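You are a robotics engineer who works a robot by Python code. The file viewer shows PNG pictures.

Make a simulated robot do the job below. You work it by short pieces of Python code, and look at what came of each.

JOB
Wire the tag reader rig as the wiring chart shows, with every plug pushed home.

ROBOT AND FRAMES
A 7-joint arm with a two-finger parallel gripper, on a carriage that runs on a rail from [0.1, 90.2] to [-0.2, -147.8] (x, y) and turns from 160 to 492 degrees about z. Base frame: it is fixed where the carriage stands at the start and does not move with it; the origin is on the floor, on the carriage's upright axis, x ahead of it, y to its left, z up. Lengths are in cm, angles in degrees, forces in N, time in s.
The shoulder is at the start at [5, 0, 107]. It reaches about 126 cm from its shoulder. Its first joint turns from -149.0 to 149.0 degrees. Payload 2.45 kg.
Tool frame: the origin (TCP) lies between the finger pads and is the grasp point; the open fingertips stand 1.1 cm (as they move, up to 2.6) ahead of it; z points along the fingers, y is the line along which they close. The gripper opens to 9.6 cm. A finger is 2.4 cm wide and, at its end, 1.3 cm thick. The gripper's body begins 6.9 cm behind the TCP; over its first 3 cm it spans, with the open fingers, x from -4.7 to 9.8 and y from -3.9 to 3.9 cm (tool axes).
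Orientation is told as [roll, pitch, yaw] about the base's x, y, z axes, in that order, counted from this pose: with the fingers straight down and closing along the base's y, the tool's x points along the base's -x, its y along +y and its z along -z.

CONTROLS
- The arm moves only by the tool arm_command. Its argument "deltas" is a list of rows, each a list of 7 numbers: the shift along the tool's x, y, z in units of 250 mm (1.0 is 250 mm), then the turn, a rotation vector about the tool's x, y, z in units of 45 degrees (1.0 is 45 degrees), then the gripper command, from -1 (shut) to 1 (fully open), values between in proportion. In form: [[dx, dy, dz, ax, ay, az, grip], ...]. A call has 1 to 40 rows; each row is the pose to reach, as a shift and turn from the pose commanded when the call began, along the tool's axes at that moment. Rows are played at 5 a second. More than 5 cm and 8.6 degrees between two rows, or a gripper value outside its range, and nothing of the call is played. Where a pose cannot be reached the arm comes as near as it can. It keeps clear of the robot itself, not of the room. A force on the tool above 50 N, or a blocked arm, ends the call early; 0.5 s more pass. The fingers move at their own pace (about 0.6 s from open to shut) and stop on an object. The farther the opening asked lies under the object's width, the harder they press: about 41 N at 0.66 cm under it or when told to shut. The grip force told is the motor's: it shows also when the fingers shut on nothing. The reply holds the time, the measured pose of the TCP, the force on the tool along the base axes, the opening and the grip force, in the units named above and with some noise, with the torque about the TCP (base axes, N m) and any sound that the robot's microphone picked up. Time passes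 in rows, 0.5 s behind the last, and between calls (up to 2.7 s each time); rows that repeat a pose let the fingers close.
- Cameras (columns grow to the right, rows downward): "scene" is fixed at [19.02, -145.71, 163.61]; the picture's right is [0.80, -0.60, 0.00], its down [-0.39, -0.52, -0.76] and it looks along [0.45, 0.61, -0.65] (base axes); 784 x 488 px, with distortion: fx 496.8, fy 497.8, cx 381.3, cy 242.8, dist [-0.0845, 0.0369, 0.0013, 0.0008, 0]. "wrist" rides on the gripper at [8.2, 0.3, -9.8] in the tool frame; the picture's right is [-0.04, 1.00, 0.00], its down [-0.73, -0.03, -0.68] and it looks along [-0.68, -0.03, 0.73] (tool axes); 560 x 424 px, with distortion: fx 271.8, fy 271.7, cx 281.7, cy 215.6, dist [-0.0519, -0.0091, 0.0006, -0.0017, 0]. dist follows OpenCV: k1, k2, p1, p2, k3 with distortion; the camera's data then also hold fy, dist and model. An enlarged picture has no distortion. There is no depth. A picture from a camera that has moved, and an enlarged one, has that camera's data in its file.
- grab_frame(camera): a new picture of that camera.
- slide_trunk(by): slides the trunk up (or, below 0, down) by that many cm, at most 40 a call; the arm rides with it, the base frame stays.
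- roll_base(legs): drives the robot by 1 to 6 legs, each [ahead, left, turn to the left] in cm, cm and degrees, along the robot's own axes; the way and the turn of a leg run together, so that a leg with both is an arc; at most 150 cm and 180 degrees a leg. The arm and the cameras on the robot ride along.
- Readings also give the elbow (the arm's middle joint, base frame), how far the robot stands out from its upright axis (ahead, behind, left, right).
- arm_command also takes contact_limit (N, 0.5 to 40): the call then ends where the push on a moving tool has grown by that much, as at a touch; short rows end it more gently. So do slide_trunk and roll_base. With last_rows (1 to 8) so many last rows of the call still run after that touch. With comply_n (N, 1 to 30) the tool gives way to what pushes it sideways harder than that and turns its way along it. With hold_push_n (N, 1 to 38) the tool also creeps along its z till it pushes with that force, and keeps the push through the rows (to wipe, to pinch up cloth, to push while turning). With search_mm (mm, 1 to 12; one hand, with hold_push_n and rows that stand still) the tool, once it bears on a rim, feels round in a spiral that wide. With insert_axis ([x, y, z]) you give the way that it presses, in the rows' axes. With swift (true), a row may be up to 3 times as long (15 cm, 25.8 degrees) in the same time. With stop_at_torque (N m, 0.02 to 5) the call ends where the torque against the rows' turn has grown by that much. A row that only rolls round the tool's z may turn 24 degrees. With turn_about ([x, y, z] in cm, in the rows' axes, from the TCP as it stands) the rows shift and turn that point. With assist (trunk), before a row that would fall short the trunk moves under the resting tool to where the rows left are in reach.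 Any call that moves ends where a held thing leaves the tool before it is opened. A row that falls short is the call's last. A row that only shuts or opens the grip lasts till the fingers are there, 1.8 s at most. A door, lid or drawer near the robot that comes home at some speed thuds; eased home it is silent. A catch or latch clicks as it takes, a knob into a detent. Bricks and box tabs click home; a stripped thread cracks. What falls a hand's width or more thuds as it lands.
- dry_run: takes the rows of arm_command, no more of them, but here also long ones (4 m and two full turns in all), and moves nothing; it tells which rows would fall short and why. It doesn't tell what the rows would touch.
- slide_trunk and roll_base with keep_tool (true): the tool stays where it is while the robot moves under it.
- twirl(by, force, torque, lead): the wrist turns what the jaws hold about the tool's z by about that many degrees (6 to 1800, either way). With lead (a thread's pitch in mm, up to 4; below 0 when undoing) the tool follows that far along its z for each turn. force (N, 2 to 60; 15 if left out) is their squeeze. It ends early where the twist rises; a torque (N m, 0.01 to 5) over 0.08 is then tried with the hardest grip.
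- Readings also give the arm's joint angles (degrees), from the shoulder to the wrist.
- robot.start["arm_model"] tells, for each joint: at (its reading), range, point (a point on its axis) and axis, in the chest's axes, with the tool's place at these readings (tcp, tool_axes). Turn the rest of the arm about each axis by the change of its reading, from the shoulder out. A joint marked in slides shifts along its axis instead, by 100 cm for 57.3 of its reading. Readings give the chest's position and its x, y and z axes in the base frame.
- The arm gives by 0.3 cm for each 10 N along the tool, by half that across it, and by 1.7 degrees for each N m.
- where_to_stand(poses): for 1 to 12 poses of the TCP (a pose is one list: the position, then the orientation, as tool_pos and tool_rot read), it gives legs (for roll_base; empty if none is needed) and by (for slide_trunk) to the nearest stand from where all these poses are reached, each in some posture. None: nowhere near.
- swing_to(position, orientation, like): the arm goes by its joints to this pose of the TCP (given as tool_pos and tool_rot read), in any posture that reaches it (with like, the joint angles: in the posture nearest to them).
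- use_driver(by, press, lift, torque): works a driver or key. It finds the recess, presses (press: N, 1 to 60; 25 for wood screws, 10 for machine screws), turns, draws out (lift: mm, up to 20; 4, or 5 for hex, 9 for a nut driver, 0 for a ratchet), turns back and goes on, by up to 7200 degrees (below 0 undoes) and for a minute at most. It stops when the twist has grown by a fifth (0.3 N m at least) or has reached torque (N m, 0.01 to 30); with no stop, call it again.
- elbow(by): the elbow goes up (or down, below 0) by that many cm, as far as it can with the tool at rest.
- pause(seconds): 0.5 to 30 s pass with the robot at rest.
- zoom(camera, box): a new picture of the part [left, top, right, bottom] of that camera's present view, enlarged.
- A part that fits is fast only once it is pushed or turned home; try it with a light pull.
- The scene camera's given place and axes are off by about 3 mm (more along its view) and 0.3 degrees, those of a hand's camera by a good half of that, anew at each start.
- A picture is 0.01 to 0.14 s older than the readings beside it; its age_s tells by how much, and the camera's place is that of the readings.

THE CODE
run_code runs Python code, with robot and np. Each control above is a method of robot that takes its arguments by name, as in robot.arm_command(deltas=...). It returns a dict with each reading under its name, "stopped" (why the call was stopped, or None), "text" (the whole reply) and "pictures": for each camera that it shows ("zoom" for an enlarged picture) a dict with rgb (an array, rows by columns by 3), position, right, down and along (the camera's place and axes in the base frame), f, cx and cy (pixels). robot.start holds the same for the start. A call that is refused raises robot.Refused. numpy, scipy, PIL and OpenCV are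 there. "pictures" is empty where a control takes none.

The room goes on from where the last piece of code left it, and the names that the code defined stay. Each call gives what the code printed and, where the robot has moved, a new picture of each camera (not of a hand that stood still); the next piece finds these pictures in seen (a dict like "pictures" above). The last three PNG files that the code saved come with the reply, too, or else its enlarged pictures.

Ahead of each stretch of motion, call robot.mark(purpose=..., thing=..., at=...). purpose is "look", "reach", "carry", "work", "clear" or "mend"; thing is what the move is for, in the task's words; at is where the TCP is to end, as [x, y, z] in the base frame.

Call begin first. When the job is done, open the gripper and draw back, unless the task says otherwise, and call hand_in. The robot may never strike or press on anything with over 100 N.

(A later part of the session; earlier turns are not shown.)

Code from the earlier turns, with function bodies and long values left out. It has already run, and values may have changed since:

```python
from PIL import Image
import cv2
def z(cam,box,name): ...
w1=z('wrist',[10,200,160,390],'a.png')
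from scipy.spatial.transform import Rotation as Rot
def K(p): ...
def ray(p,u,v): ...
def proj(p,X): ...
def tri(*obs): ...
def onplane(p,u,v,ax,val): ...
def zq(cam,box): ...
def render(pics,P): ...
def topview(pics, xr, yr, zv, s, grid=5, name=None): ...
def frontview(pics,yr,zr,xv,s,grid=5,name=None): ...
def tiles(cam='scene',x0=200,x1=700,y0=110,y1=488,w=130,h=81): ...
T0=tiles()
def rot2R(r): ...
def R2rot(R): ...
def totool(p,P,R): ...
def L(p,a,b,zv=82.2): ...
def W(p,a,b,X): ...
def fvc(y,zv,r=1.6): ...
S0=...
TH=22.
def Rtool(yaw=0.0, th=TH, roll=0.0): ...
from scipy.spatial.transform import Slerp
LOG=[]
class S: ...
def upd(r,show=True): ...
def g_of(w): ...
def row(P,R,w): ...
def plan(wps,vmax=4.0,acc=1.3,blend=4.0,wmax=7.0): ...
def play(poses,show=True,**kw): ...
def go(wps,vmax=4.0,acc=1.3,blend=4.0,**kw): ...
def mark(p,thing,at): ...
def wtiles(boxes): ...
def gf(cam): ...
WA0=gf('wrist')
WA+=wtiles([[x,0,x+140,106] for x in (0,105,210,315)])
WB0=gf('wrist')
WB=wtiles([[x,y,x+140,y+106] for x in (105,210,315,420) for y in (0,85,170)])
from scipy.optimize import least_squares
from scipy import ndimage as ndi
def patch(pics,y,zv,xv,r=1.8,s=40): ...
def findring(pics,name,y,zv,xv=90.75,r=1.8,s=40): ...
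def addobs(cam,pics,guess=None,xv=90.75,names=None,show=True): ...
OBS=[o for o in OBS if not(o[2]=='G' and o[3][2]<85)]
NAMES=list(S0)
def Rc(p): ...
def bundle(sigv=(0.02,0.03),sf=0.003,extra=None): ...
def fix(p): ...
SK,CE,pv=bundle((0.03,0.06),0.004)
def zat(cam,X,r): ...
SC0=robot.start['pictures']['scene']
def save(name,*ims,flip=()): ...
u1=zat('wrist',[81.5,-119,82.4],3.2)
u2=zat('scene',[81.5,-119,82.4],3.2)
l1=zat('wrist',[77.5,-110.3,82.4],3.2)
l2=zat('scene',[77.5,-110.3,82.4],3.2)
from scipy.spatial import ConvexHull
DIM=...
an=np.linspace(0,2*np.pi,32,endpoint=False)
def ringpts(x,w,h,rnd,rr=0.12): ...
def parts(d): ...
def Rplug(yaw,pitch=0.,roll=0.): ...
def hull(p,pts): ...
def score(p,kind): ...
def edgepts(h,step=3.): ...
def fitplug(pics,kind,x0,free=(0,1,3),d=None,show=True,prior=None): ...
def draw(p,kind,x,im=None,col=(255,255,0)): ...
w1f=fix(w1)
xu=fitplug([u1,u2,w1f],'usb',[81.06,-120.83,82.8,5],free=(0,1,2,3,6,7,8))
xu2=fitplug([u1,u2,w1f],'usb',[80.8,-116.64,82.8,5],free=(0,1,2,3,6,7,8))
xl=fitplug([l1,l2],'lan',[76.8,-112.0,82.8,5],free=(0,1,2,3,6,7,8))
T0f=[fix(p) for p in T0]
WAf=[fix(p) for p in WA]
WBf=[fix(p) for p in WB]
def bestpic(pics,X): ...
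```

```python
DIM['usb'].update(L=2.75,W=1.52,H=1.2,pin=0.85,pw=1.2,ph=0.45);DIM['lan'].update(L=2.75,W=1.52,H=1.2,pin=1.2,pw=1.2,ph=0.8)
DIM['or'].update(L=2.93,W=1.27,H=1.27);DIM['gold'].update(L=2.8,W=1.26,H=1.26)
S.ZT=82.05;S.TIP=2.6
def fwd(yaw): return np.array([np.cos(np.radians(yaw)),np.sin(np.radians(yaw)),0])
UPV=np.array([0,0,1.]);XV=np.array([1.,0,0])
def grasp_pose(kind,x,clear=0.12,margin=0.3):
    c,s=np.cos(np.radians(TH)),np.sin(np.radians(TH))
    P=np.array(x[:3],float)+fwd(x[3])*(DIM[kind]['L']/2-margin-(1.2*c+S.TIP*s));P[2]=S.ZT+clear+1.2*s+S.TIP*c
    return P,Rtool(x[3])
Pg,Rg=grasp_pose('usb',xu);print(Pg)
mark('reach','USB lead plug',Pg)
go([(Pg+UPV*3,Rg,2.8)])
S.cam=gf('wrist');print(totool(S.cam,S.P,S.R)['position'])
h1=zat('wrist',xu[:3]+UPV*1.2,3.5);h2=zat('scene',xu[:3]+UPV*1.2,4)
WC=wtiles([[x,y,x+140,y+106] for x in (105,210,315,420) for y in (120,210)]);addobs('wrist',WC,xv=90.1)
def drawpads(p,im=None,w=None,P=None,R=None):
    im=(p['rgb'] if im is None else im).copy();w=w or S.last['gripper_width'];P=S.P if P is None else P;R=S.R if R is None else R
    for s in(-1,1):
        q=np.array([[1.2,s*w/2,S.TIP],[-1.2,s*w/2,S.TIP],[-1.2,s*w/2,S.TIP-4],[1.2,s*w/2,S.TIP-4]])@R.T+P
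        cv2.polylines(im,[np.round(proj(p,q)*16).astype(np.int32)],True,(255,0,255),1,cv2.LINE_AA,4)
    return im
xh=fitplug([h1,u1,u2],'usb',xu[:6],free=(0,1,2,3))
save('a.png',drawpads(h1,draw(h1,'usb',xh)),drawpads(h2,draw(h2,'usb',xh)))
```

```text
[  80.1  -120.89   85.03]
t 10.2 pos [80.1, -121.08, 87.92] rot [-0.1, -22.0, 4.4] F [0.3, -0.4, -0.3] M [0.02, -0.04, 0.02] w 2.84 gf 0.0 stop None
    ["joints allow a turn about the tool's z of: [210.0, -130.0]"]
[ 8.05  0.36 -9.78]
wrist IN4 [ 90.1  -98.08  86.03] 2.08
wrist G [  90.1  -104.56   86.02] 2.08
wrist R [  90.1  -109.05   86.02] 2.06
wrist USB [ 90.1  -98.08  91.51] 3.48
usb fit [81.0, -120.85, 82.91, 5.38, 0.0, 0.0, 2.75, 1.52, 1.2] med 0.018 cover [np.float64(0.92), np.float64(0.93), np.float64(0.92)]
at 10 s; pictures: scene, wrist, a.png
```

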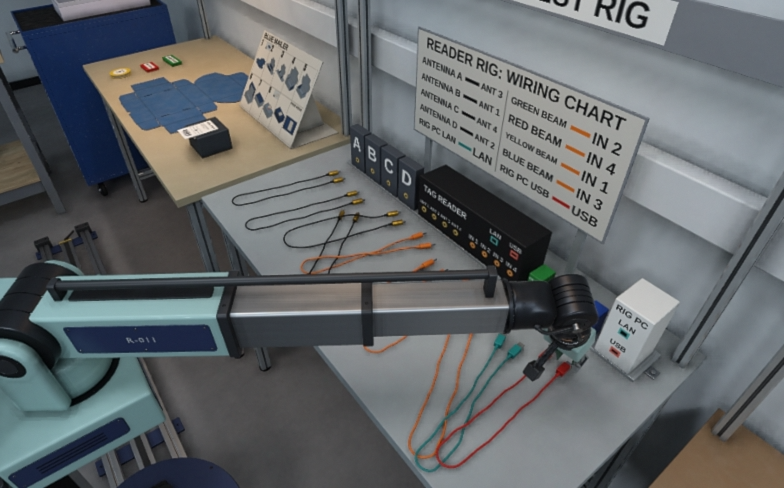

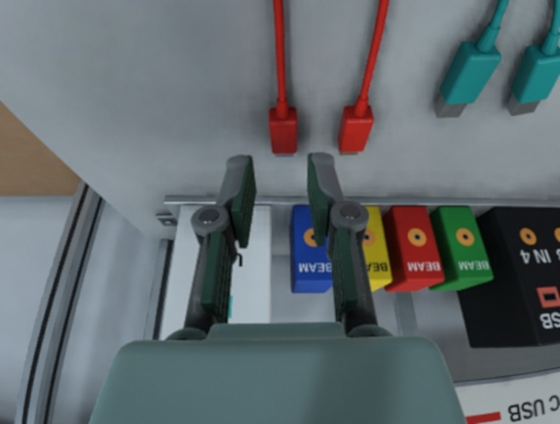

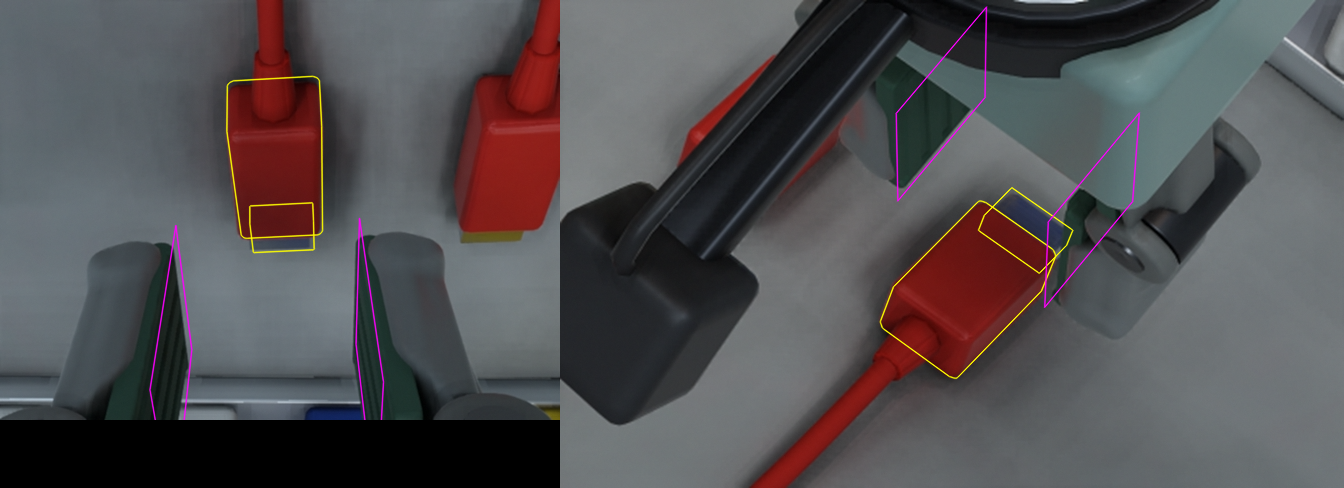

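```python
W0=robot.start['pictures']['wrist'];am=robot.start['arm_model']
Rs0=np.array(am['tool_axes']).T;Rs0=Rot.from_matrix(Rs0).as_matrix();Ps0=np.array(am['tcp'])+[0,0,107.]
CT=Rs0.T@(W0['position']-Ps0);CR=Rs0.T@Rc(W0);print(CT)
def camtool(p):
    p=p.get('raw',p);R=Rc(p)@CR.T;return p['position']-R@CT,R
for p,r in ((WA0,LOG[0]),(WB0,LOG[1]),(S.cam,LOG[2])):
    P,R=camtool(p);print(P,R2rot(R),'|',r['tool_pos'],r['tool_rot'],r['robot x, y, heading'],r['chest position'])
SK,CE,pv=bundle((0.03,0.06),0.004);print(pv)
print(fitplug([fix(h1),fix(u1)],'usb',xu[:6],free=(0,1,2,3)))
print(fitplug([fix(h1),fix(u2)],'usb',xu[:6],free=(0,1,2,3)))
print(fitplug([fix(h1),fix(w1)],'usb',xu[:6],free=(0,1,2,3)))
print(fitplug([fix(u1),fix(w1)],'usb',xu[:6],free=(0,1,2,3)))
print(fitplug([fix(h1)],'usb',xu[:6],free=(0,1,2,3)))
```

```text
[ 8.19  0.45 -9.84]
[ 72.03 -45.21 100.04] [ -0.29 -22.21  -0.23] | [72.0, -45.17, 99.93] [-0.3, -22.2, -0.1] [0.39, -0.0, 0.1] [-0.02, 0.04, 106.94]
[  72.02 -119.37   99.95] [ -0.28 -22.22   0.03] | [72.03, -119.23, 99.97] [-0.1, -22.3, 0.1] [-0.14, -74.16, 0.2] [-0.09, -74.32, 107.0]
[  80.27 -121.2    87.93] [ -0.18 -22.06   4.28] | [80.1, -121.08, 87.92] [-0.1, -22.0, 4.4] [-0.14, -74.2, 0.2] [-0.09, -74.35, 107.0]
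rms 0.18786232334643357 cost 3.8891337598417435 n 90
face [90.197, 0.346, 86.07, 5.485, 0.003] [0.156, 0.142, 0.153, 0.012, 0.03]
wrist [0.023, 0.013, 0.018, -0.097, -0.025, 0.017, -0.001] [0.143, 0.142, 0.14, 0.095, 0.062, 0.051, 0.003]
scene [-0.043, 0.084, 0.147, 0.038, -0.147, 0.113, -0.0] [0.233, 0.236, 0.299, 0.104, 0.107, 0.103, 0.003]
[[-0.    0.   -0.   -0.   -0.   -0.  ]
 [ 0.01 -0.    0.01  0.    0.05 -0.02]
 [-0.01  0.01  0.   -0.02 -0.03  0.01]
 [-0.01  0.   -0.   -0.01 -0.06  0.01]
 [ 0.02 -0.01 -0.01  0.01  0.04 -0.  ]]
usb fit [81.31, -120.81, 82.67, 4.56, 0.0, 0.0, 2.75, 1.52, 1.2] med 0.024 cover [np.float64(0.93), np.float64(0.93)]
[  81.31 -120.81   82.67    4.56    0.      0.      2.75    1.52    1.2 ]
usb fit [81.25, -120.83, 82.78, 5.9, 0.0, 0.0, 2.75, 1.52, 1.2] med 0.018 cover [np.float64(0.93), np.float64(0.92)]
[  81.25 -120.83   82.78    5.9     0.      0.      2.75    1.52    1.2 ]
usb fit [81.39, -120.81, 82.67, 6.52, 0.0, 0.0, 2.75, 1.52, 1.2] med 0.027 cover [np.float64(0.93), np.float64(0.85)]
[  81.39 -120.81   82.67    6.52    0.      0.      2.75    1.52    1.2 ]
usb fit [81.3, -120.8, 82.66, 3.98, 0.0, 0.0, 2.75, 1.52, 1.2] med 0.013 cover [np.float64(0.93), np.float64(0.9)]
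[  81.3  -120.8    82.66    3.98    0.      0.      2.75    1.52    1.2 ]
usb fit [81.36, -120.81, 82.7, 6.34, 0.0, 0.0, 2.75, 1.52, 1.2] med 0.016 cover [np.float64(0.93)]
[  81.36 -120.81   82.7     6.34    0.      0.      2.75    1.52    1.2 ]
at 10 s; pictures: none, as the robot has not moved
```

```python
for i in range(2):
    r=upd(robot.pause(seconds=0.5));p=gf('wrist');P,R=camtool(p);print('   cam',P,R2rot(R),r['joint angles'],r['chest position'])
    q=fix(zq('wrist',[230,90,340,175]));fitplug([q],'usb',[81.3,-120.8,82.67,5],free=(0,1,3))
```

```text
t 10.7 pos [80.1, -121.08, 87.93] rot [-0.1, -22.0, 4.4] F [0.1, 0.4, 0.7] M [0.0, 0.01, -0.04] w 2.84 gf 0.1 stop None
    ['mean force: [-0.15, 0.15, -0.02]']
   cam [  80.26 -121.2    87.94] [ -0.19 -22.08   4.27] [35.3, 90.7, 10.4, 10.3, 14.3, -73.8, -41.4] [-0.09, -74.35, 107.0]
usb fit [81.39, -120.75, 82.67, 9.43, 0.0, 0.0, 2.75, 1.52, 1.2] med 0.017 cover [np.float64(0.77)]
t 11.2 pos [80.09, -121.09, 87.93] rot [-0.1, -22.0, 4.4] F [-0.1, -0.5, 0.6] M [0.0, 0.04, -0.03] w 2.84 gf 0.0 stop None
    ['mean force: [-0.38, 0.26, -0.57]']
   cam [  80.26 -121.2    87.95] [ -0.19 -22.08   4.27] [35.3, 90.7, 10.3, 10.3, 14.3, -73.8, -41.4] [-0.09, -74.35, 107.0]
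usb fit [81.4, -120.75, 82.67, 9.46, 0.0, 0.0, 2.75, 1.52, 1.2] med 0.017 cover [np.float64(0.77)]
at 11 s; pictures: scene, wrist, 125_zoom.png, 128_zoom.png
```

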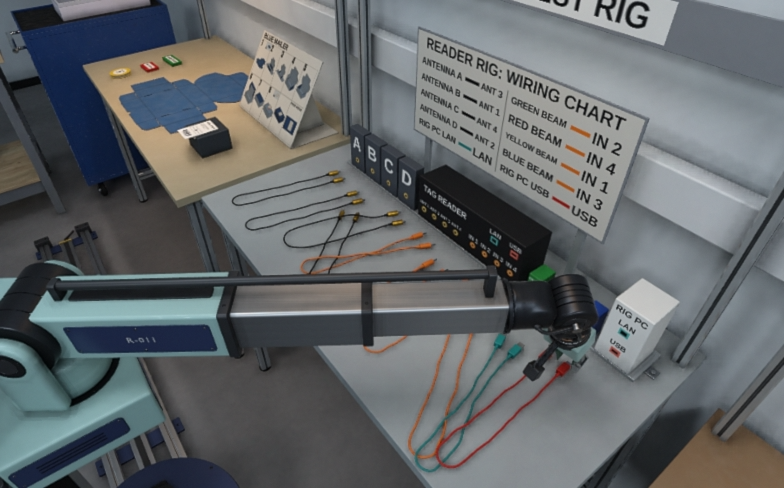

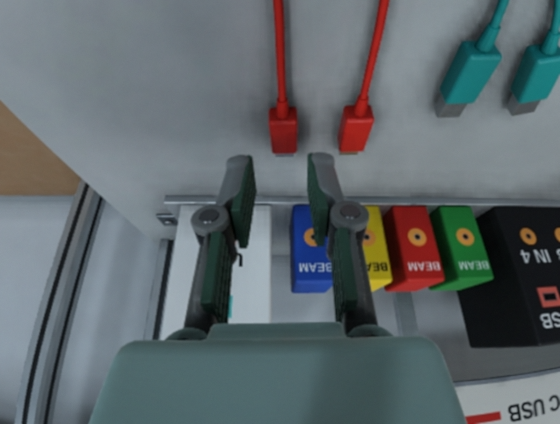

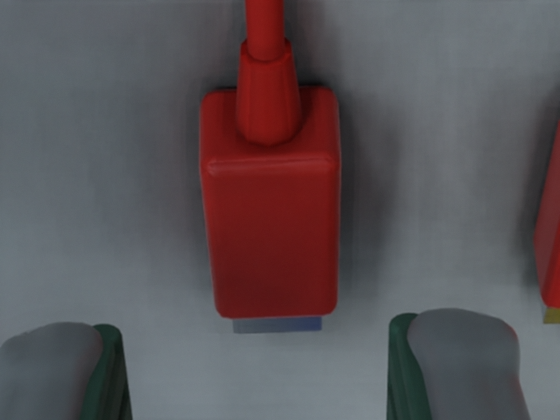

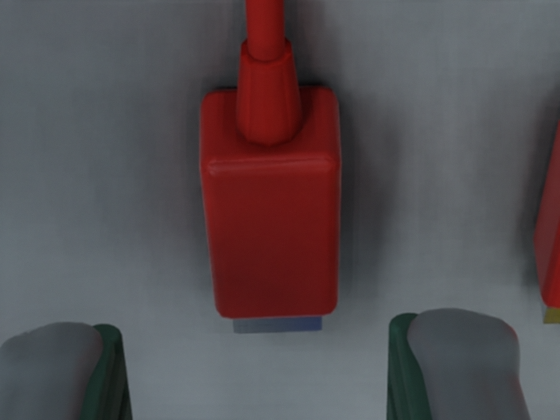

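```python
def sync():
    S.cam=gf('wrist');S.P,S.R=camtool(S.cam);return S.P
def play(poses,show=True,**kw):
    r=robot.arm_command(deltas=[row(*p) for p in poses],**kw);S.w=poses[-1][2];upd(r,show);sync()
    if show: print('    cam',S.P,R2rot(S.R),'aim err',S.P-poses[-1][0])
    return r
sync();S.ZT=82.07
xu=np.array([81.35,-120.81,82.67,5.0,0,0])
Pg,Rg=grasp_pose('usb',xu,clear=0.08)
mark('reach','USB lead plug',Pg)
r=go([(Pg,Rg,2.8)],vmax=1.0,acc=0.6,contact_limit=4)
if not r['stopped']:
    r=play([(S.P,S.R,0.)]*2)
h1=zat('wrist',xu[:3],3);h2=zat('scene',xu[:3],4)
save('a.png',drawpads(h1,draw(h1,'usb',xu)),drawpads(h2,draw(h2,'usb',xu)))
```

```text
t 13.1 pos [80.0, -120.81, 85.16] rot [0.4, -21.7, 4.7] F [0.3, -0.3, 0.0] M [0.02, 0.04, 0.03] w 2.84 gf 0.0 stop None
    ["joints allow a turn about the tool's z of: [210.0, -130.0]"]
    cam [  80.07 -120.78   84.95] [  0.28 -21.71   4.65] aim err [-0.28  0.12 -0.06]
t 14.1 pos [80.0, -120.81, 85.15] rot [0.3, -21.7, 5.2] F [-0.1, 1.0, 0.1] M [0.0, -0.01, -0.01] w 1.6 gf 41.2 stop None
    ['mean force: [-0.01, -0.02, -0.16]', "joints allow a turn about the tool's z of: [210.0, -130.0]"]
    cam [  80.11 -120.82   85.11] [  0.23 -21.62   5.09] aim err [ 0.05 -0.04  0.16]
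at 14 s; pictures: scene, wrist, a.png
```

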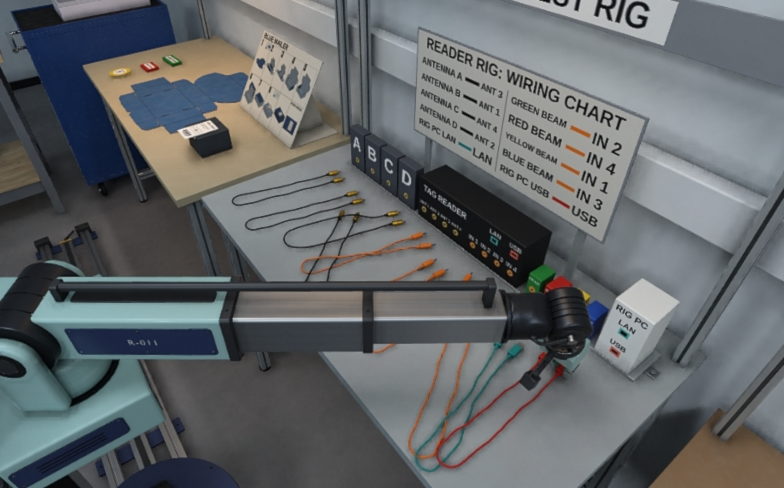

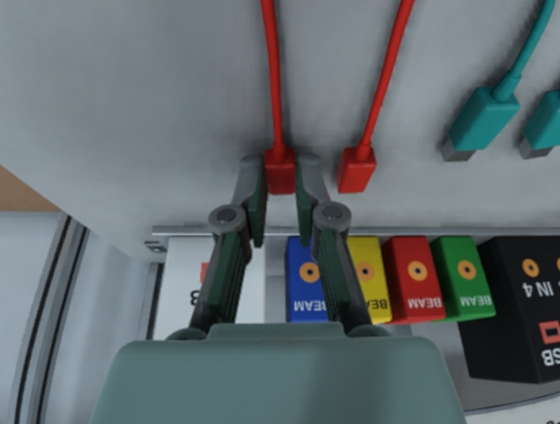

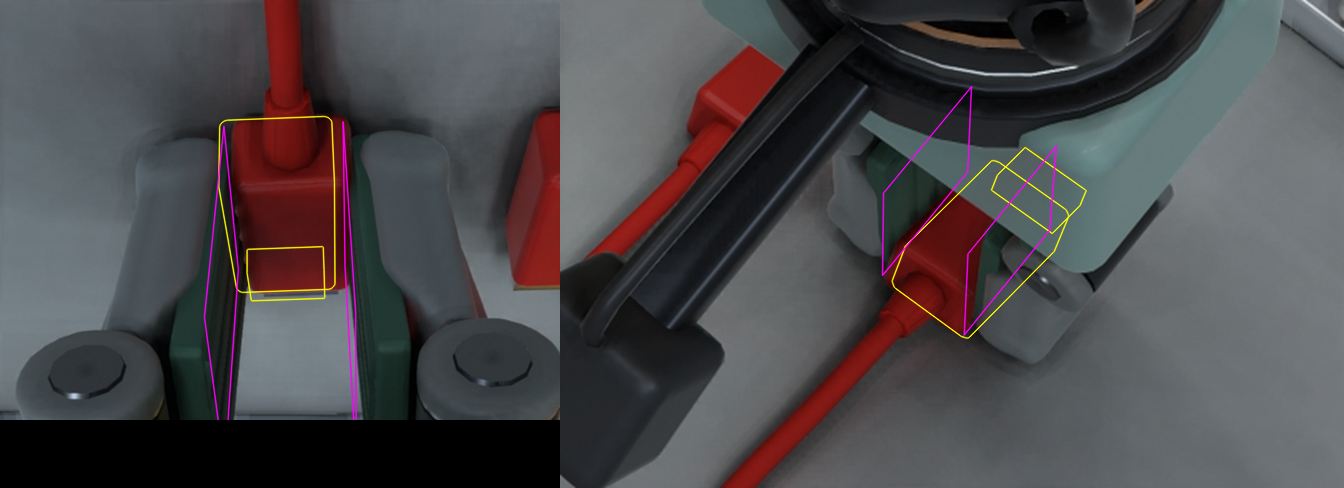

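```python
DIM['usb'].update(W=1.56);DIM['lan'].update(W=1.56)
def toolyaw(R=None):
    R=S.R if R is None else R;return np.degrees(np.arctan2(-R[0,1],R[1,1]))
xg=fitplug([h1],'usb',[81.35,-120.7,82.67,toolyaw()],free=(0,1))
def sethold(kind,x):
    S.kind=kind;S.pc=S.R.T@(np.array(x[:3])-S.P);S.pr=S.R.T@Rplug(*x[3:6]);print('in hand',S.pc,Rot.from_matrix(Rtool()@S.pr).as_euler('ZYX',degrees=True))
def held():
    e=Rot.from_matrix(S.R@S.pr).as_euler('ZYX',degrees=True);return np.r_[S.P+S.R@S.pc,e[0],-e[1],e[2]]
def tip(): d=DIM[S.kind];return S.P+S.R@(S.pc+S.pr[:,0]*(d['L']/2+d['pin']))
SYAW=-0.2
def ins_pose(sock,gap):
    d=DIM[S.kind];Rp=Rplug(SYAW);R=Rp@S.pr.T
    c=np.array(sock)-Rp[:,0]*(gap+d['pin']+d['L']/2);return c-R@S.pc,R
sethold('usb',xg)
addobs('wrist',wtiles([[x,230,x+140,336] for x in (260,360,420)]),xv=90.1)
P1,R1=ins_pose(SK['PUSB'],2.0);print(P1,R2rot(R1))
mark('carry','USB lead plug to RIG PC USB',P1)
go([(S.P+UPV*3.0,S.R,0),(P1,R1,0)],vmax=2.5,acc=0.8,blend=2.5)
h1=zat('wrist',tip()+XV*0.3,2.6);h2=zat('scene',tip(),4)
def drawsock(p,im,X,name='r'):
    if name[-3:]=='USB': q=np.array([[0,a*.7,b*.3] for a,b in((1,1),(1,-1),(-1,-1),(-1,1))])
    elif name[-3:]=='LAN': q=np.array([[0,a*.7,b*.48] for a,b in((1,1),(1,-1),(-1,-1),(-1,1))])
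    else: q=ringpts(0,1.63,1.63,True)
    cv2.polylines(im,[np.round(proj(p,q+X)*16).astype(np.int32)],True,(0,255,0),1,cv2.LINE_AA,4);return im
save('a.png',drawsock(h1,draw(h1,'usb',held()),SK['PUSB'],'USB'),drawsock(h2,draw(h2,'usb',held()),SK['PUSB'],'USB'))
```

```text
usb fit [81.33, -120.61, 82.67, 5.18, 0.0, 0.0, 2.75, 1.56, 1.2] med 0.015 cover [np.float64(0.92)]
in hand [-0.24  0.09  2.72] [ 0.   -0.38 -0.21]
wrist IN4 [ 90.1  -97.92  86.05] 2.1
wrist G [  90.1  -104.42   86.04] 2.09
wrist R [  90.1  -108.92   86.03] 2.08
wrist Y [  90.1  -113.4    86.02] 2.0
wrist Bl [  90.1  -117.94   86.01] 1.95
[  84.58 -125.57   88.51] [  0.23 -21.62  -0.28]
t 15.9 pos [84.58, -125.42, 88.54] rot [0.0, -22.0, -0.2] F [-0.7, 0.7, 0.5] M [0.04, 0.0, 0.02] w 1.6 gf 40.6 stop None
    ["joints allow a turn about the tool's z of: [210.0, -130.0]"]
    cam [  84.51 -125.43   88.46] [ -0.06 -21.98  -0.22] aim err [-0.08  0.14 -0.05]
at 16 s; pictures: scene, wrist, a.png
```

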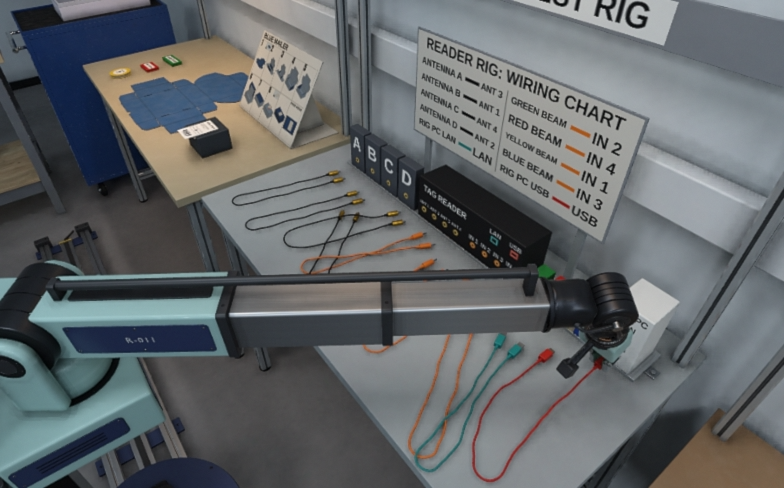

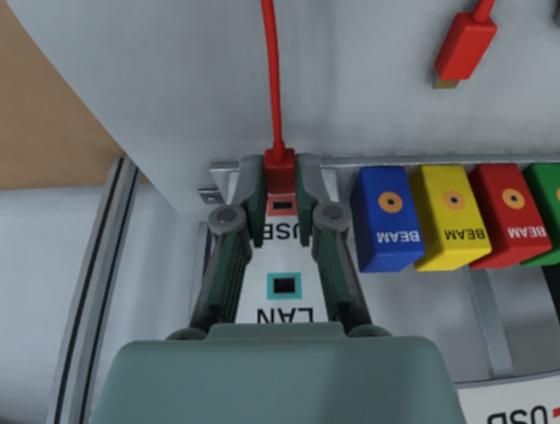

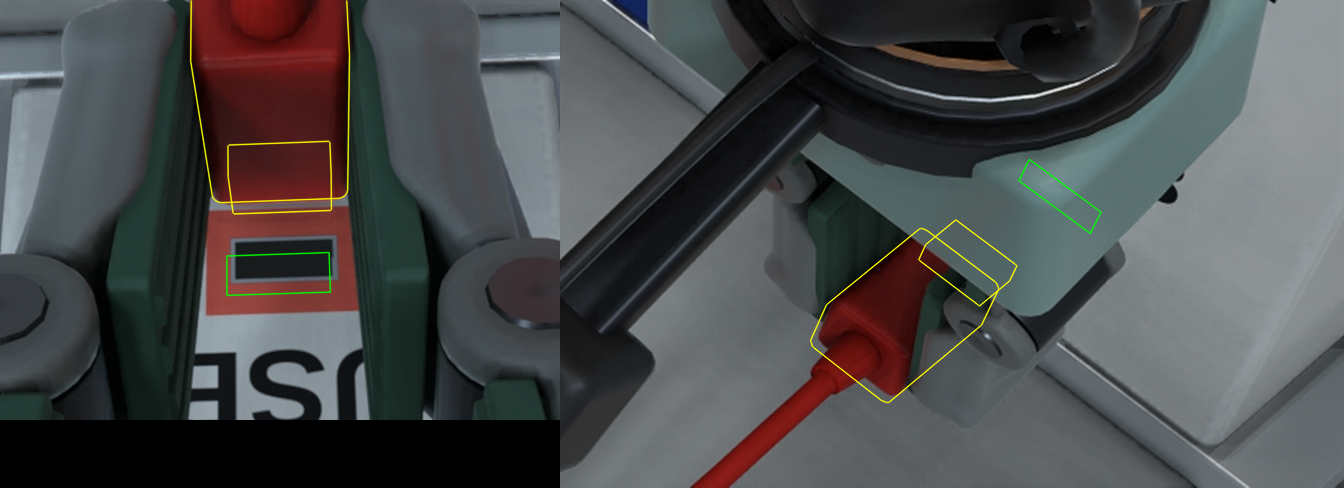

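```python
WD=wtiles([[230,235,340,320],[350,160,460,245],[420,160,530,245],[450,160,560,245]])
addobs('wrist',WD,xv=90.1)
OBS.append(('wrist',{a:h1['raw'][a] for a in('position','right','down','along')},'PUSB',onplane(h1['raw'],284.3,259.5,0,90.1)));print(OBS[-1][3])
for sv in ((0.005,0.005),(0.03,0.06),(0.07,0.2)):
    SK,CE,pv=bundle(sv,0.004);print(pv)
SK,CE,pv=bundle((0.03,0.06),0.004)
```

```text
wrist R [  90.1  -108.84   85.78] 2.08
wrist Y [  90.1  -113.37   85.78] 2.07
wrist Bl [  90.1  -117.89   85.78] 2.07
wrist PLAN [  90.1  -125.43   91.33] 3.45
[  90.1  -125.41   85.78]
rms 0.7955411511953212 cost 119.96035992618702 n 110
face [89.974, 0.42, 86.058, 5.47, 0.007] [0.108, 0.054, 0.122, 0.008, 0.027]
wrist [0.47, -0.053, -0.149, -0.021, -0.12, 0.011, -0.0] [0.228, 0.125, 0.112, 0.045, 0.034, 0.013, 0.001]
scene [0.05, 0.163, 0.916, 0.125, -0.341, 0.156, -0.002] [0.234, 0.24, 0.282, 0.102, 0.103, 0.091, 0.003]
[[-0.   -0.    0.   -0.    0.    0.  ]
 [ 0.    0.    0.   -0.    0.   -0.  ]
 [-0.    0.    0.   -0.   -0.    0.  ]
 [-0.    0.   -0.   -0.   -0.    0.  ]
 [ 0.06 -0.01 -0.01  0.    0.01 -0.  ]
 [-0.02 -0.01  0.01  0.   -0.01 -0.  ]
 [ 0.    0.13 -0.   -0.    0.    0.  ]]
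rms 0.2842174770412967 cost 15.671008684426567 n 110
face [90.112, 0.373, 86.04, 5.488, 0.008] [0.149, 0.124, 0.15, 0.01, 0.029]
wrist [0.034, 0.023, -0.036, -0.004, -0.017, 0.019, -0.001] [0.141, 0.141, 0.136, 0.087, 0.058, 0.043, 0.002]
scene [-0.031, 0.09, 0.283, 0.03, -0.189, 0.149, -0.001] [0.229, 0.234, 0.295, 0.103, 0.105, 0.098, 0.003]
[[ 0.    0.    0.    0.    0.   -0.  ]
 [ 0.01 -0.01  0.01  0.01  0.05 -0.01]
 [ 0.   -0.    0.01  0.   -0.02  0.02]
 [-0.01  0.   -0.   -0.03 -0.06 -0.  ]
 [ 0.04 -0.03 -0.02  0.04  0.07 -0.02]
 [-0.02 -0.02  0.01  0.04 -0.03 -0.05]
 [-0.02  0.11 -0.01 -0.08 -0.01  0.06]]
rms 0.24909642664552067 cost 5.718643687980169 n 110
face [90.148, 0.316, 85.995, 5.494, 0.002] [0.173, 0.208, 0.168, 0.013, 0.03]
wrist [-0.003, 0.028, -0.006, 0.017, -0.003, 0.004, -0.0] [0.142, 0.144, 0.143, 0.128, 0.096, 0.088, 0.003]
scene [-0.047, 0.057, 0.167, 0.0, -0.171, 0.132, 0.0] [0.238, 0.238, 0.315, 0.109, 0.113, 0.118, 0.003]
[[ 0.   -0.   -0.    0.    0.    0.  ]
 [ 0.01 -0.01  0.01  0.05  0.06 -0.01]
 [ 0.01  0.01  0.    0.02 -0.02  0.02]
 [-0.01  0.    0.   -0.05 -0.09 -0.02]
 [ 0.04 -0.03 -0.02  0.09  0.08  0.  ]
 [-0.03 -0.02  0.02  0.08 -0.   -0.06]
 [-0.02  0.06 -0.02 -0.19 -0.03  0.08]]
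rms 0.2842174770412967 cost 15.671008684426567 n 110
face [90.112, 0.373, 86.04, 5.488, 0.008] [0.149, 0.124, 0.15, 0.01, 0.029]
wrist [0.034, 0.023, -0.036, -0.004, -0.017, 0.019, -0.001] [0.141, 0.141, 0.136, 0.087, 0.058, 0.043, 0.002]
scene [-0.031, 0.09, 0.283, 0.03, -0.189, 0.149, -0.001] [0.229, 0.234, 0.295, 0.103, 0.105, 0.098, 0.003]
at 16 s; pictures: 147_zoom.png, 148_zoom.png, 149_zoom.png
```

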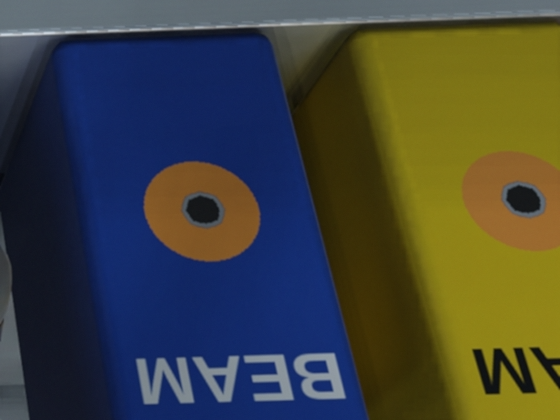

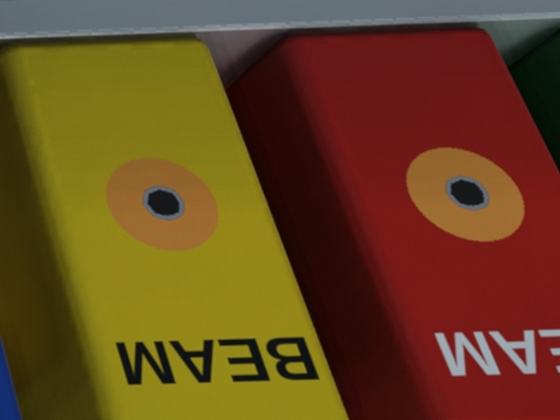

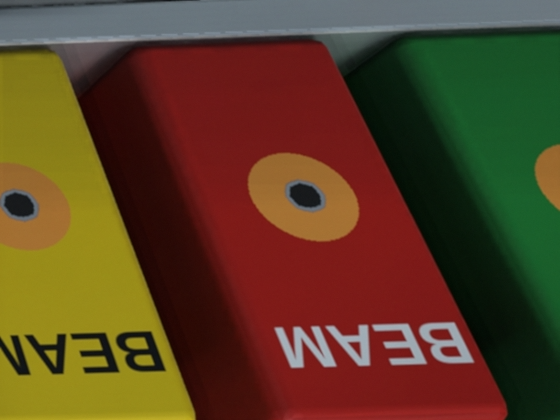

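```python
SK,CE,pv=bundle((0.07,0.2),0.002);CE['wrist'][:]=0
print({k:v.round(2).tolist() for k,v in SK.items()})
for k in S0: S0[k]=(SK[k][1],SK[k][2])
S.ZT=82.0
def pnp(pose,obs,show=True):
    """pose: given camera pose; obs: (name, point on the seen ray). Returns the correction in camera axes"""
    R=Rc(pose);C=pose['position'];uv=np.array([(lambda c:c[:2]/c[2])(R.T@(X-C)) for _,X in obs]);c0=np.array([R.T@(SK[k]-C) for k,_ in obs])
    tc=CR.T@(-CT)  # TCP in camera axes: turn about it
    def res(e):
        c=Rot.from_rotvec(e[3:],degrees=True).inv().apply(c0-tc-e[:3])+tc
        return np.r_[(((c[:,:2]/c[:,2:]-uv)*c[:,2:])/(0.008+0.0003*c[:,2:])).ravel(),e[:3]/0.1,e[3:]/0.2]
    s=least_squares(res,np.zeros(6),loss='soft_l1',f_scale=2);e=s.x;Q=Rot.from_rotvec(e[3:],degrees=True).as_matrix()
    if show: print('    pnp',[k for k,_ in obs],'shift',R@e[:3],'turn',R@e[3:],'rms %.2f'%np.sqrt(np.mean(s.fun[:-6]**2)))
    return np.r_[tc+e[:3]-Q@tc,e[3:],0]
COR={}
def key(p): return tuple(np.round(p.get('raw',p)['position'],3))
def fix(p):
    p=p.get('raw',p);cam='scene' if np.linalg.norm(p['position']-[19.02,-145.71,163.61])<2 else 'wrist'
    e=CE['scene'] if cam=='scene' else COR.get(key(p),np.zeros(7));R=Rc(p);q=dict(p);q['raw']=p
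    q['position']=p['position']+R@e[:3];R2=R@Rot.from_rotvec(e[3:6],degrees=True).as_matrix()
    q['right'],q['down'],q['along']=R2.T;q['f']=p['f']*(1+e[6])
    if 'fy' in p:q['fy']=p['fy']*(1+e[6])
    return q
def camtool(p):
    p=fix(p);R=Rc(p)@CR.T;return p['position']-R@CT,R
views={}
for o in OBS:
    if o[0]=='wrist': views.setdefault(key(o[1]),(o[1],[]))[1].append((o[2],o[3]))
for k,(p,ob) in views.items():
    COR[k]=pnp(p,ob);P,R=camtool(dict(p,f=1));print(P,R2rot(R))
for r in LOG: print(r['tool_pos'],r['tool_rot'])
```

```text
rms 0.24902502542006286 cost 5.719168938910101 n 110
face [90.148, 0.317, 85.995, 5.494, 0.002] [0.166, 0.205, 0.165, 0.013, 0.03]
wrist [-0.003, 0.029, -0.007, 0.017, -0.003, 0.004, -0.0] [0.141, 0.144, 0.142, 0.128, 0.095, 0.087, 0.002]
scene [-0.048, 0.056, 0.174, -0.0, -0.17, 0.132, 0.0] [0.236, 0.236, 0.249, 0.108, 0.11, 0.117, 0.002]
{'A': [90.28, -36.9, 86.0], 'B': [90.26, -44.72, 86.0], 'C': [90.24, -52.56, 86.0], 'D': [90.21, -60.35, 86.0], 'ANT1': [90.19, -67.96, 86.0], 'ANT2': [90.17, -71.96, 85.99], 'ANT3': [90.16, -75.96, 85.99], 'ANT4': [90.15, -79.96, 85.99], 'IN1': [90.13, -85.94, 85.99], 'IN2': [90.12, -89.95, 85.99], 'IN3': [90.1, -93.96, 85.99], 'IN4': [90.09, -97.96, 85.99], 'G': [90.07, -104.48, 85.99], 'R': [90.06, -108.98, 85.99], 'Y': [90.04, -113.47, 85.99], 'Bl': [90.03, -117.98, 85.99], 'LAN': [90.11, -91.97, 91.49], 'USB': [90.09, -97.97, 91.49], 'PLAN': [90.0, -125.46, 91.49], 'PUSB': [90.0, -125.45, 85.99]}
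    pnp ['A', 'B', 'D', 'ANT1', 'ANT2', 'ANT3', 'ANT4', 'IN1'] shift [-0.01  0.03 -0.02] turn [0.02 0.02 0.06] rms 0.05
[ 72.02 -45.19 100.02] [ -0.27 -22.19  -0.18]
    pnp ['IN1', 'IN2', 'IN3', 'IN4', 'G', 'R', 'Bl', 'LAN', 'USB'] shift [ 0.01 -0.    0.02] turn [ 0.02  0.03 -0.02] rms 0.12
[  72.03 -119.37   99.97] [ -0.26 -22.2   -0.  ]
    pnp ['Y', 'Bl', 'PLAN', 'PUSB'] shift [ 0.   -0.02  0.01] turn [-0.08 -0.05 -0.06] rms 0.27
[ 19.68 -63.4  111.32] [-0.08 -0.04 -0.06]
    pnp ['IN4', 'G', 'R', 'USB'] shift [-0.05  0.05 -0.02] turn [0.03 0.05 0.03] rms 0.15
[  80.22 -121.14   87.91] [ -0.15 -22.02   4.3 ]
    pnp ['IN4', 'G', 'R', 'Y', 'Bl'] shift [ 0.02 -0.04 -0.03] turn [-0.06  0.02  0.04] rms 0.39
[  80.13 -120.86   85.08] [  0.17 -21.59   5.16]
    pnp ['R', 'Y', 'Bl', 'PLAN', 'PUSB'] shift [ 0.04 -0.03  0.14] turn [ 0.06 -0.06 -0.06] rms 0.33
[  84.55 -125.46   88.6 ] [  0.01 -22.05  -0.31]
[72.0, -45.17, 99.93] [-0.3, -22.2, -0.1]
[72.03, -119.23, 99.97] [-0.1, -22.3, 0.1]
[80.1, -121.08, 87.92] [-0.1, -22.0, 4.4]
[80.1, -121.08, 87.93] [-0.1, -22.0, 4.4]
[80.09, -121.09, 87.93] [-0.1, -22.0, 4.4]
[80.0, -120.81, 85.16] [0.4, -21.7, 4.7]
[80.0, -120.81, 85.15] [0.3, -21.7, 5.2]
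[84.58, -125.42, 88.54] [0.0, -22.0, -0.2]
at 16 s; pictures: none, as the robot has not moved
```

```python
sync()
ray_=S.pc-CT;hrow=Rtool(0,21.6)[2];S.pc=S.pc+ray_*((-2.48-hrow@S.pc)/(hrow@ray_));print(S.pc,tip(),SK['PUSB'])
def depth(name): return float((tip()-SK[name])@fwd(SYAW))
def status(name):
    e=tip()-SK[name];print('    tip depth %.2f of %.2f, off y %.2f z %.2f'%(depth(name),DIM[S.kind]['pin'],e[1],e[2]))
def ins_rows(name,over=0.4):
    g0=-depth(name);pin=DIM[S.kind]['pin'];out=[]
    Pa,Ra=ins_pose(SK[name],0.7)
    for t in (0.3,0.7,1.0): out.append((S.P+(Pa-S.P)*t,Slerp([0,1],Rot.from_matrix([S.R,Ra]))(t).as_matrix(),0))
    n=int(np.ceil((0.7+pin+over)/0.2))
    for g in np.linspace(0.7,-pin-over,n+1)[1:]: out.append(ins_pose(SK[name],g)+(0,))
    return out
mark('work','USB lead plug into RIG PC USB',ins_pose(SK['PUSB'],-0.85)[0])
r=play(ins_rows('PUSB'),contact_limit=6);status('PUSB')
h1=zat('wrist',tip()-XV*0.5,2.6)
save('a.png',drawsock(h1,draw(h1,'usb',held()),SK['PUSB'],'USB'),h1)
```

```text
[-0.28  0.09  2.78] [  88.08 -125.39   86.14] [  90.   -125.45   85.99]
t 18.1 pos [86.61, -125.48, 88.45] rot [0.4, -21.6, -0.4] F [-0.3, 1.4, 0.3] M [0.03, -0.02, -0.01] w 1.6 gf 41.0 stop stopped in row 9: the force on the tool changed by as much as was asked; the commanded pose now lies on the row's line, as far along as the tool got
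    ["joints allow a turn about the tool's z of: [200.0, -130.0]", "stopped in row 9: the force on the tool changed by as much as was asked; the commanded pose now lies on the row's line, as far along as the tool got"]
    cam [  86.67 -125.62   88.24] [  0.28 -21.63  -0.28] aim err [-1.07 -0.08 -0.23]
    tip depth 0.18 of 0.85, off y -0.08 z -0.23
at 18 s; pictures: scene, wrist, a.png
```

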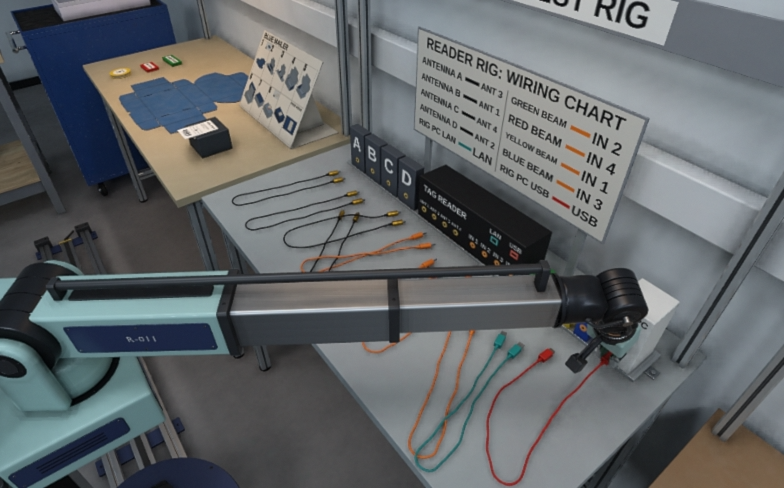

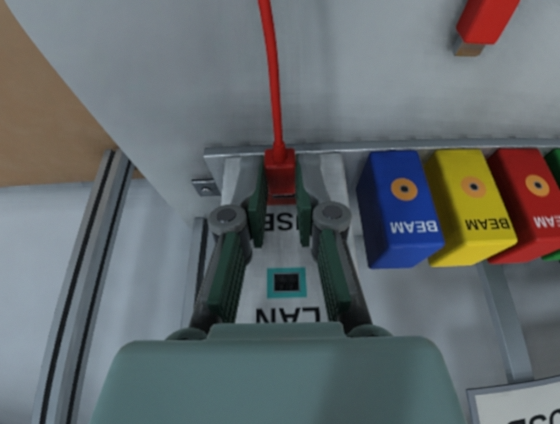

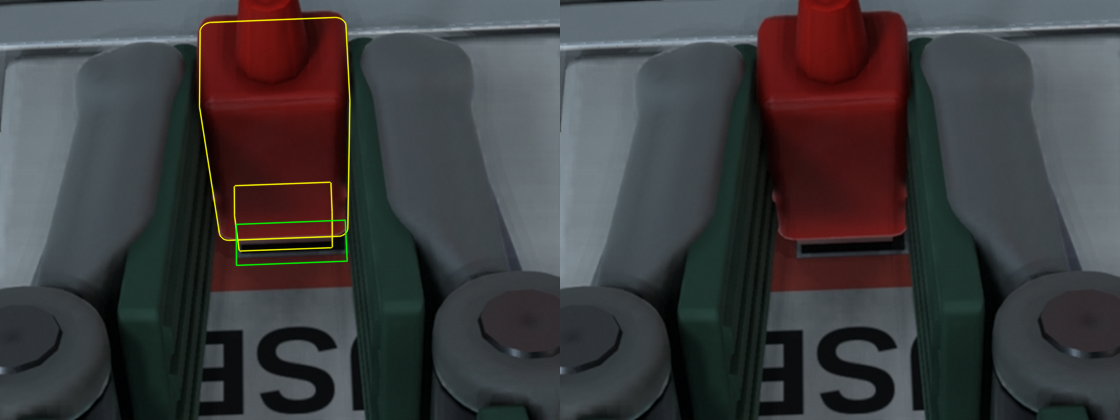

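```python
def visible(X):
    u,v=proj(S.cam,X)
    if (X-S.cam['position'])@S.cam['along']<5 or not(20<u<540 and 20<v<312): return False
    if v>140:
        hw=S.last['gripper_width']/2*22
        du=abs(u-281)
        if hw-8<du<hw+62: return False
    return True
def localize(skip=(),nmax=5,show=True):
    cand=[k for k in NAMES if k not in skip and k not in S.done and visible(SK[k])]
    cand.sort(key=lambda k:np.linalg.norm(SK[k]-S.P));ob=[]
    for k in cand:
        if len(ob)>=nmax: break
        p=zat('wrist',SK[k],2.2)['raw'];b=findring([p],k,SK[k][1],SK[k][2],SK[k][0])
        if b is not None and np.linalg.norm(b[0]-SK[k])<0.7: ob.append((k,b[0]))
    if ob: COR[key(S.cam)]=pnp(S.cam,ob,show)
    else: print('    no rings')
    S.P,S.R=camtool(S.cam);S.ob=ob
    if show: print('    true',S.P,R2rot(S.R))
S.done=set()
localize(skip=['PUSB']);status('PUSB');h1=fix(h1)
save('a.png',cv2.resize(drawsock(h1,draw(h1,'usb',held()),SK['PUSB'],'USB')[150:330,170:410],None,fx=3,fy=3),cv2.resize(h1['rgb'][150:330,170:410],None,fx=3,fy=3,interpolation=cv2.INTER_CUBIC))
```

```text
pnp ['PLAN', 'Bl', 'Y', 'R'] shift [-0.02 -0.03  0.15] turn [ 0.05 -0.02 -0.04] rms 0.38
    true [  86.65 -125.64   88.39] [  0.34 -21.65  -0.34]
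    tip depth 0.16 of 0.85, off y -0.11 z -0.08
at 18 s; pictures: a.png
```

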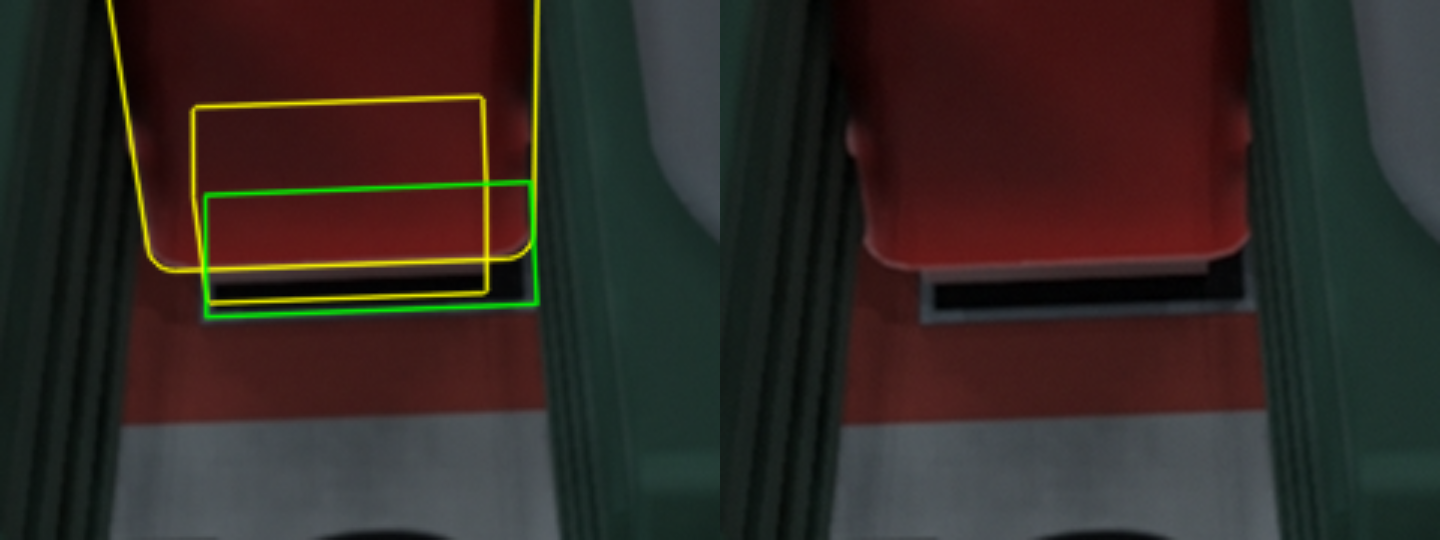

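```python
DIM['usb']['pin']=0.78
d=np.array([0,0.11,0.08]);f=fwd(SYAW)
rows=[(S.P+d-f*0.05,S.R,0),(S.P+d,S.R,0)]+[(S.P+d+f*a,S.R,0) for a in np.arange(0.15,1.25,0.15)]
r=play(rows,contact_limit=8);localize(skip=['PUSB']);status('PUSB')
h1=zat('wrist',tip()-XV*0.9,2.6)
save('a.png',drawsock(h1,draw(h1,'usb',held()),SK['PUSB'],'USB'),h1)
```

```text
t 20.6 pos [86.97, -125.35, 88.44] rot [0.4, -20.6, -0.5] F [-1.3, -0.3, -1.6] M [-0.03, 0.09, -0.01] w 1.6 gf 40.0 stop stopped in row 10: the force on the tool changed by as much as was asked; the commanded pose now lies on the row's line, as far along as the tool got
    ["joints allow a turn about the tool's z of: [200.0, -130.0]", "stopped in row 10: the force on the tool changed by as much as was asked; the commanded pose now lies on the row's line, as far along as the tool got"]
    cam [  87.07 -125.53   88.68] [  0.28 -20.64  -0.41] aim err [-0.78  0.01  0.2 ]
    pnp ['PLAN', 'Bl', 'Y', 'R'] shift [-0.    0.02 -0.21] turn [ 0.06  0.01 -0.1 ] rms 0.24
    true [  87.07 -125.51   88.47] [  0.35 -20.62  -0.54]
    tip depth 0.46 of 0.78, off y 0.02 z -0.06
at 21 s; pictures: scene, wrist, a.png
```

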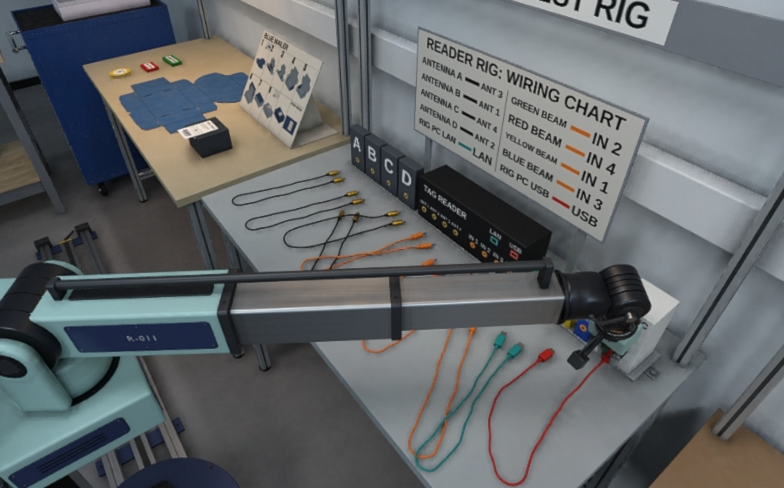

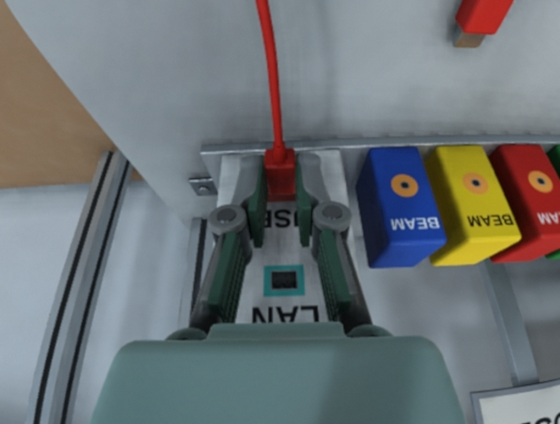

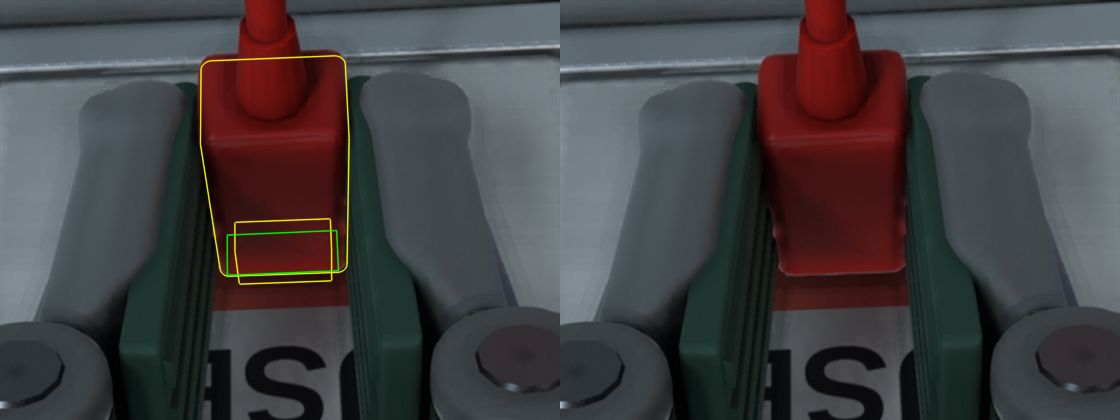

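```python
def pitched(R,a): return Rot.from_euler('y',-a,degrees=True).as_matrix()@R   # a>0: nose up
rows=[(S.P+f*a,pitched(S.R,min(a,1.0)*1.0),0) for a in np.arange(0.2,1.9,0.2)]
r=play(rows,contact_limit=17);print(r['text']);localize(skip=['PUSB']);status('PUSB')
h1=zat('wrist',tip()-XV*1.1,2.6)
save('a.png',drawsock(h1,draw(h1,'usb',held()),SK['PUSB'],'USB'),h1)
```

```text
t 22.8 pos [87.45, -125.45, 88.37] rot [0.2, -21.6, -0.5] F [-3.5, -1.9, -1.0] M [-0.08, 0.16, -0.03] w 1.6 gf 40.8 stop stopped in row 8: the force on the tool changed by as much as was asked; the commanded pose now lies on the row's line, as far along as the tool got
    ["joints allow a turn about the tool's z of: [200.0, -130.0]", 'heard: snap', "stopped in row 8: the force on the tool changed by as much as was asked; the commanded pose now lies on the row's line, as far along as the tool got"]
    cam [  87.49 -125.44   88.48] [  0.11 -21.63  -0.46] aim err [-1.38  0.08  0.01]
t: 22.8
tool_pos: [87.45, -125.45, 88.37]
tool_rot: [0.2, -21.6, -0.5]
force: [-3.5, -1.9, -1.0]
moment: [-0.08, 0.16, -0.03]
gripper_width: 1.6
grip_force: 40.8
joint angles: [34.6, 91.0, 12.7, 12.7, 12.5, -73.3, -35.7]
elbow: [71.33, -119.84, 108.22]
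joints allow a turn about the tool's z of: [200.0, -130.0]
trunk travel left (down, up): [-57.5, 13.5]
robot x, y, heading: [-0.14, -74.2, 0.2]
stands out: [89.5, 26.7, 185.7, 94.5]
chest position: [-0.1, -74.37, 107.0]
chest axes: [[1.0, 0.0034, 0.0001], [-0.0034, 1.0, 0.0002], [-0.0001, -0.0002, 1.0]]
heard: snap
stopped in row 8: the force on the tool changed by as much as was asked; the commanded pose now lies on the row's line, as far along as the tool got
    pnp ['PLAN', 'Bl', 'Y'] shift [ 0.03 -0.06 -0.08] turn [ 0.04 -0.01  0.02] rms 0.32
    true [  87.52 -125.5    88.4 ] [  0.15 -21.64  -0.45]
    tip depth 0.96 of 0.78, off y 0.02 z -0.07
at 23 s; pictures: scene, wrist, a.png
```

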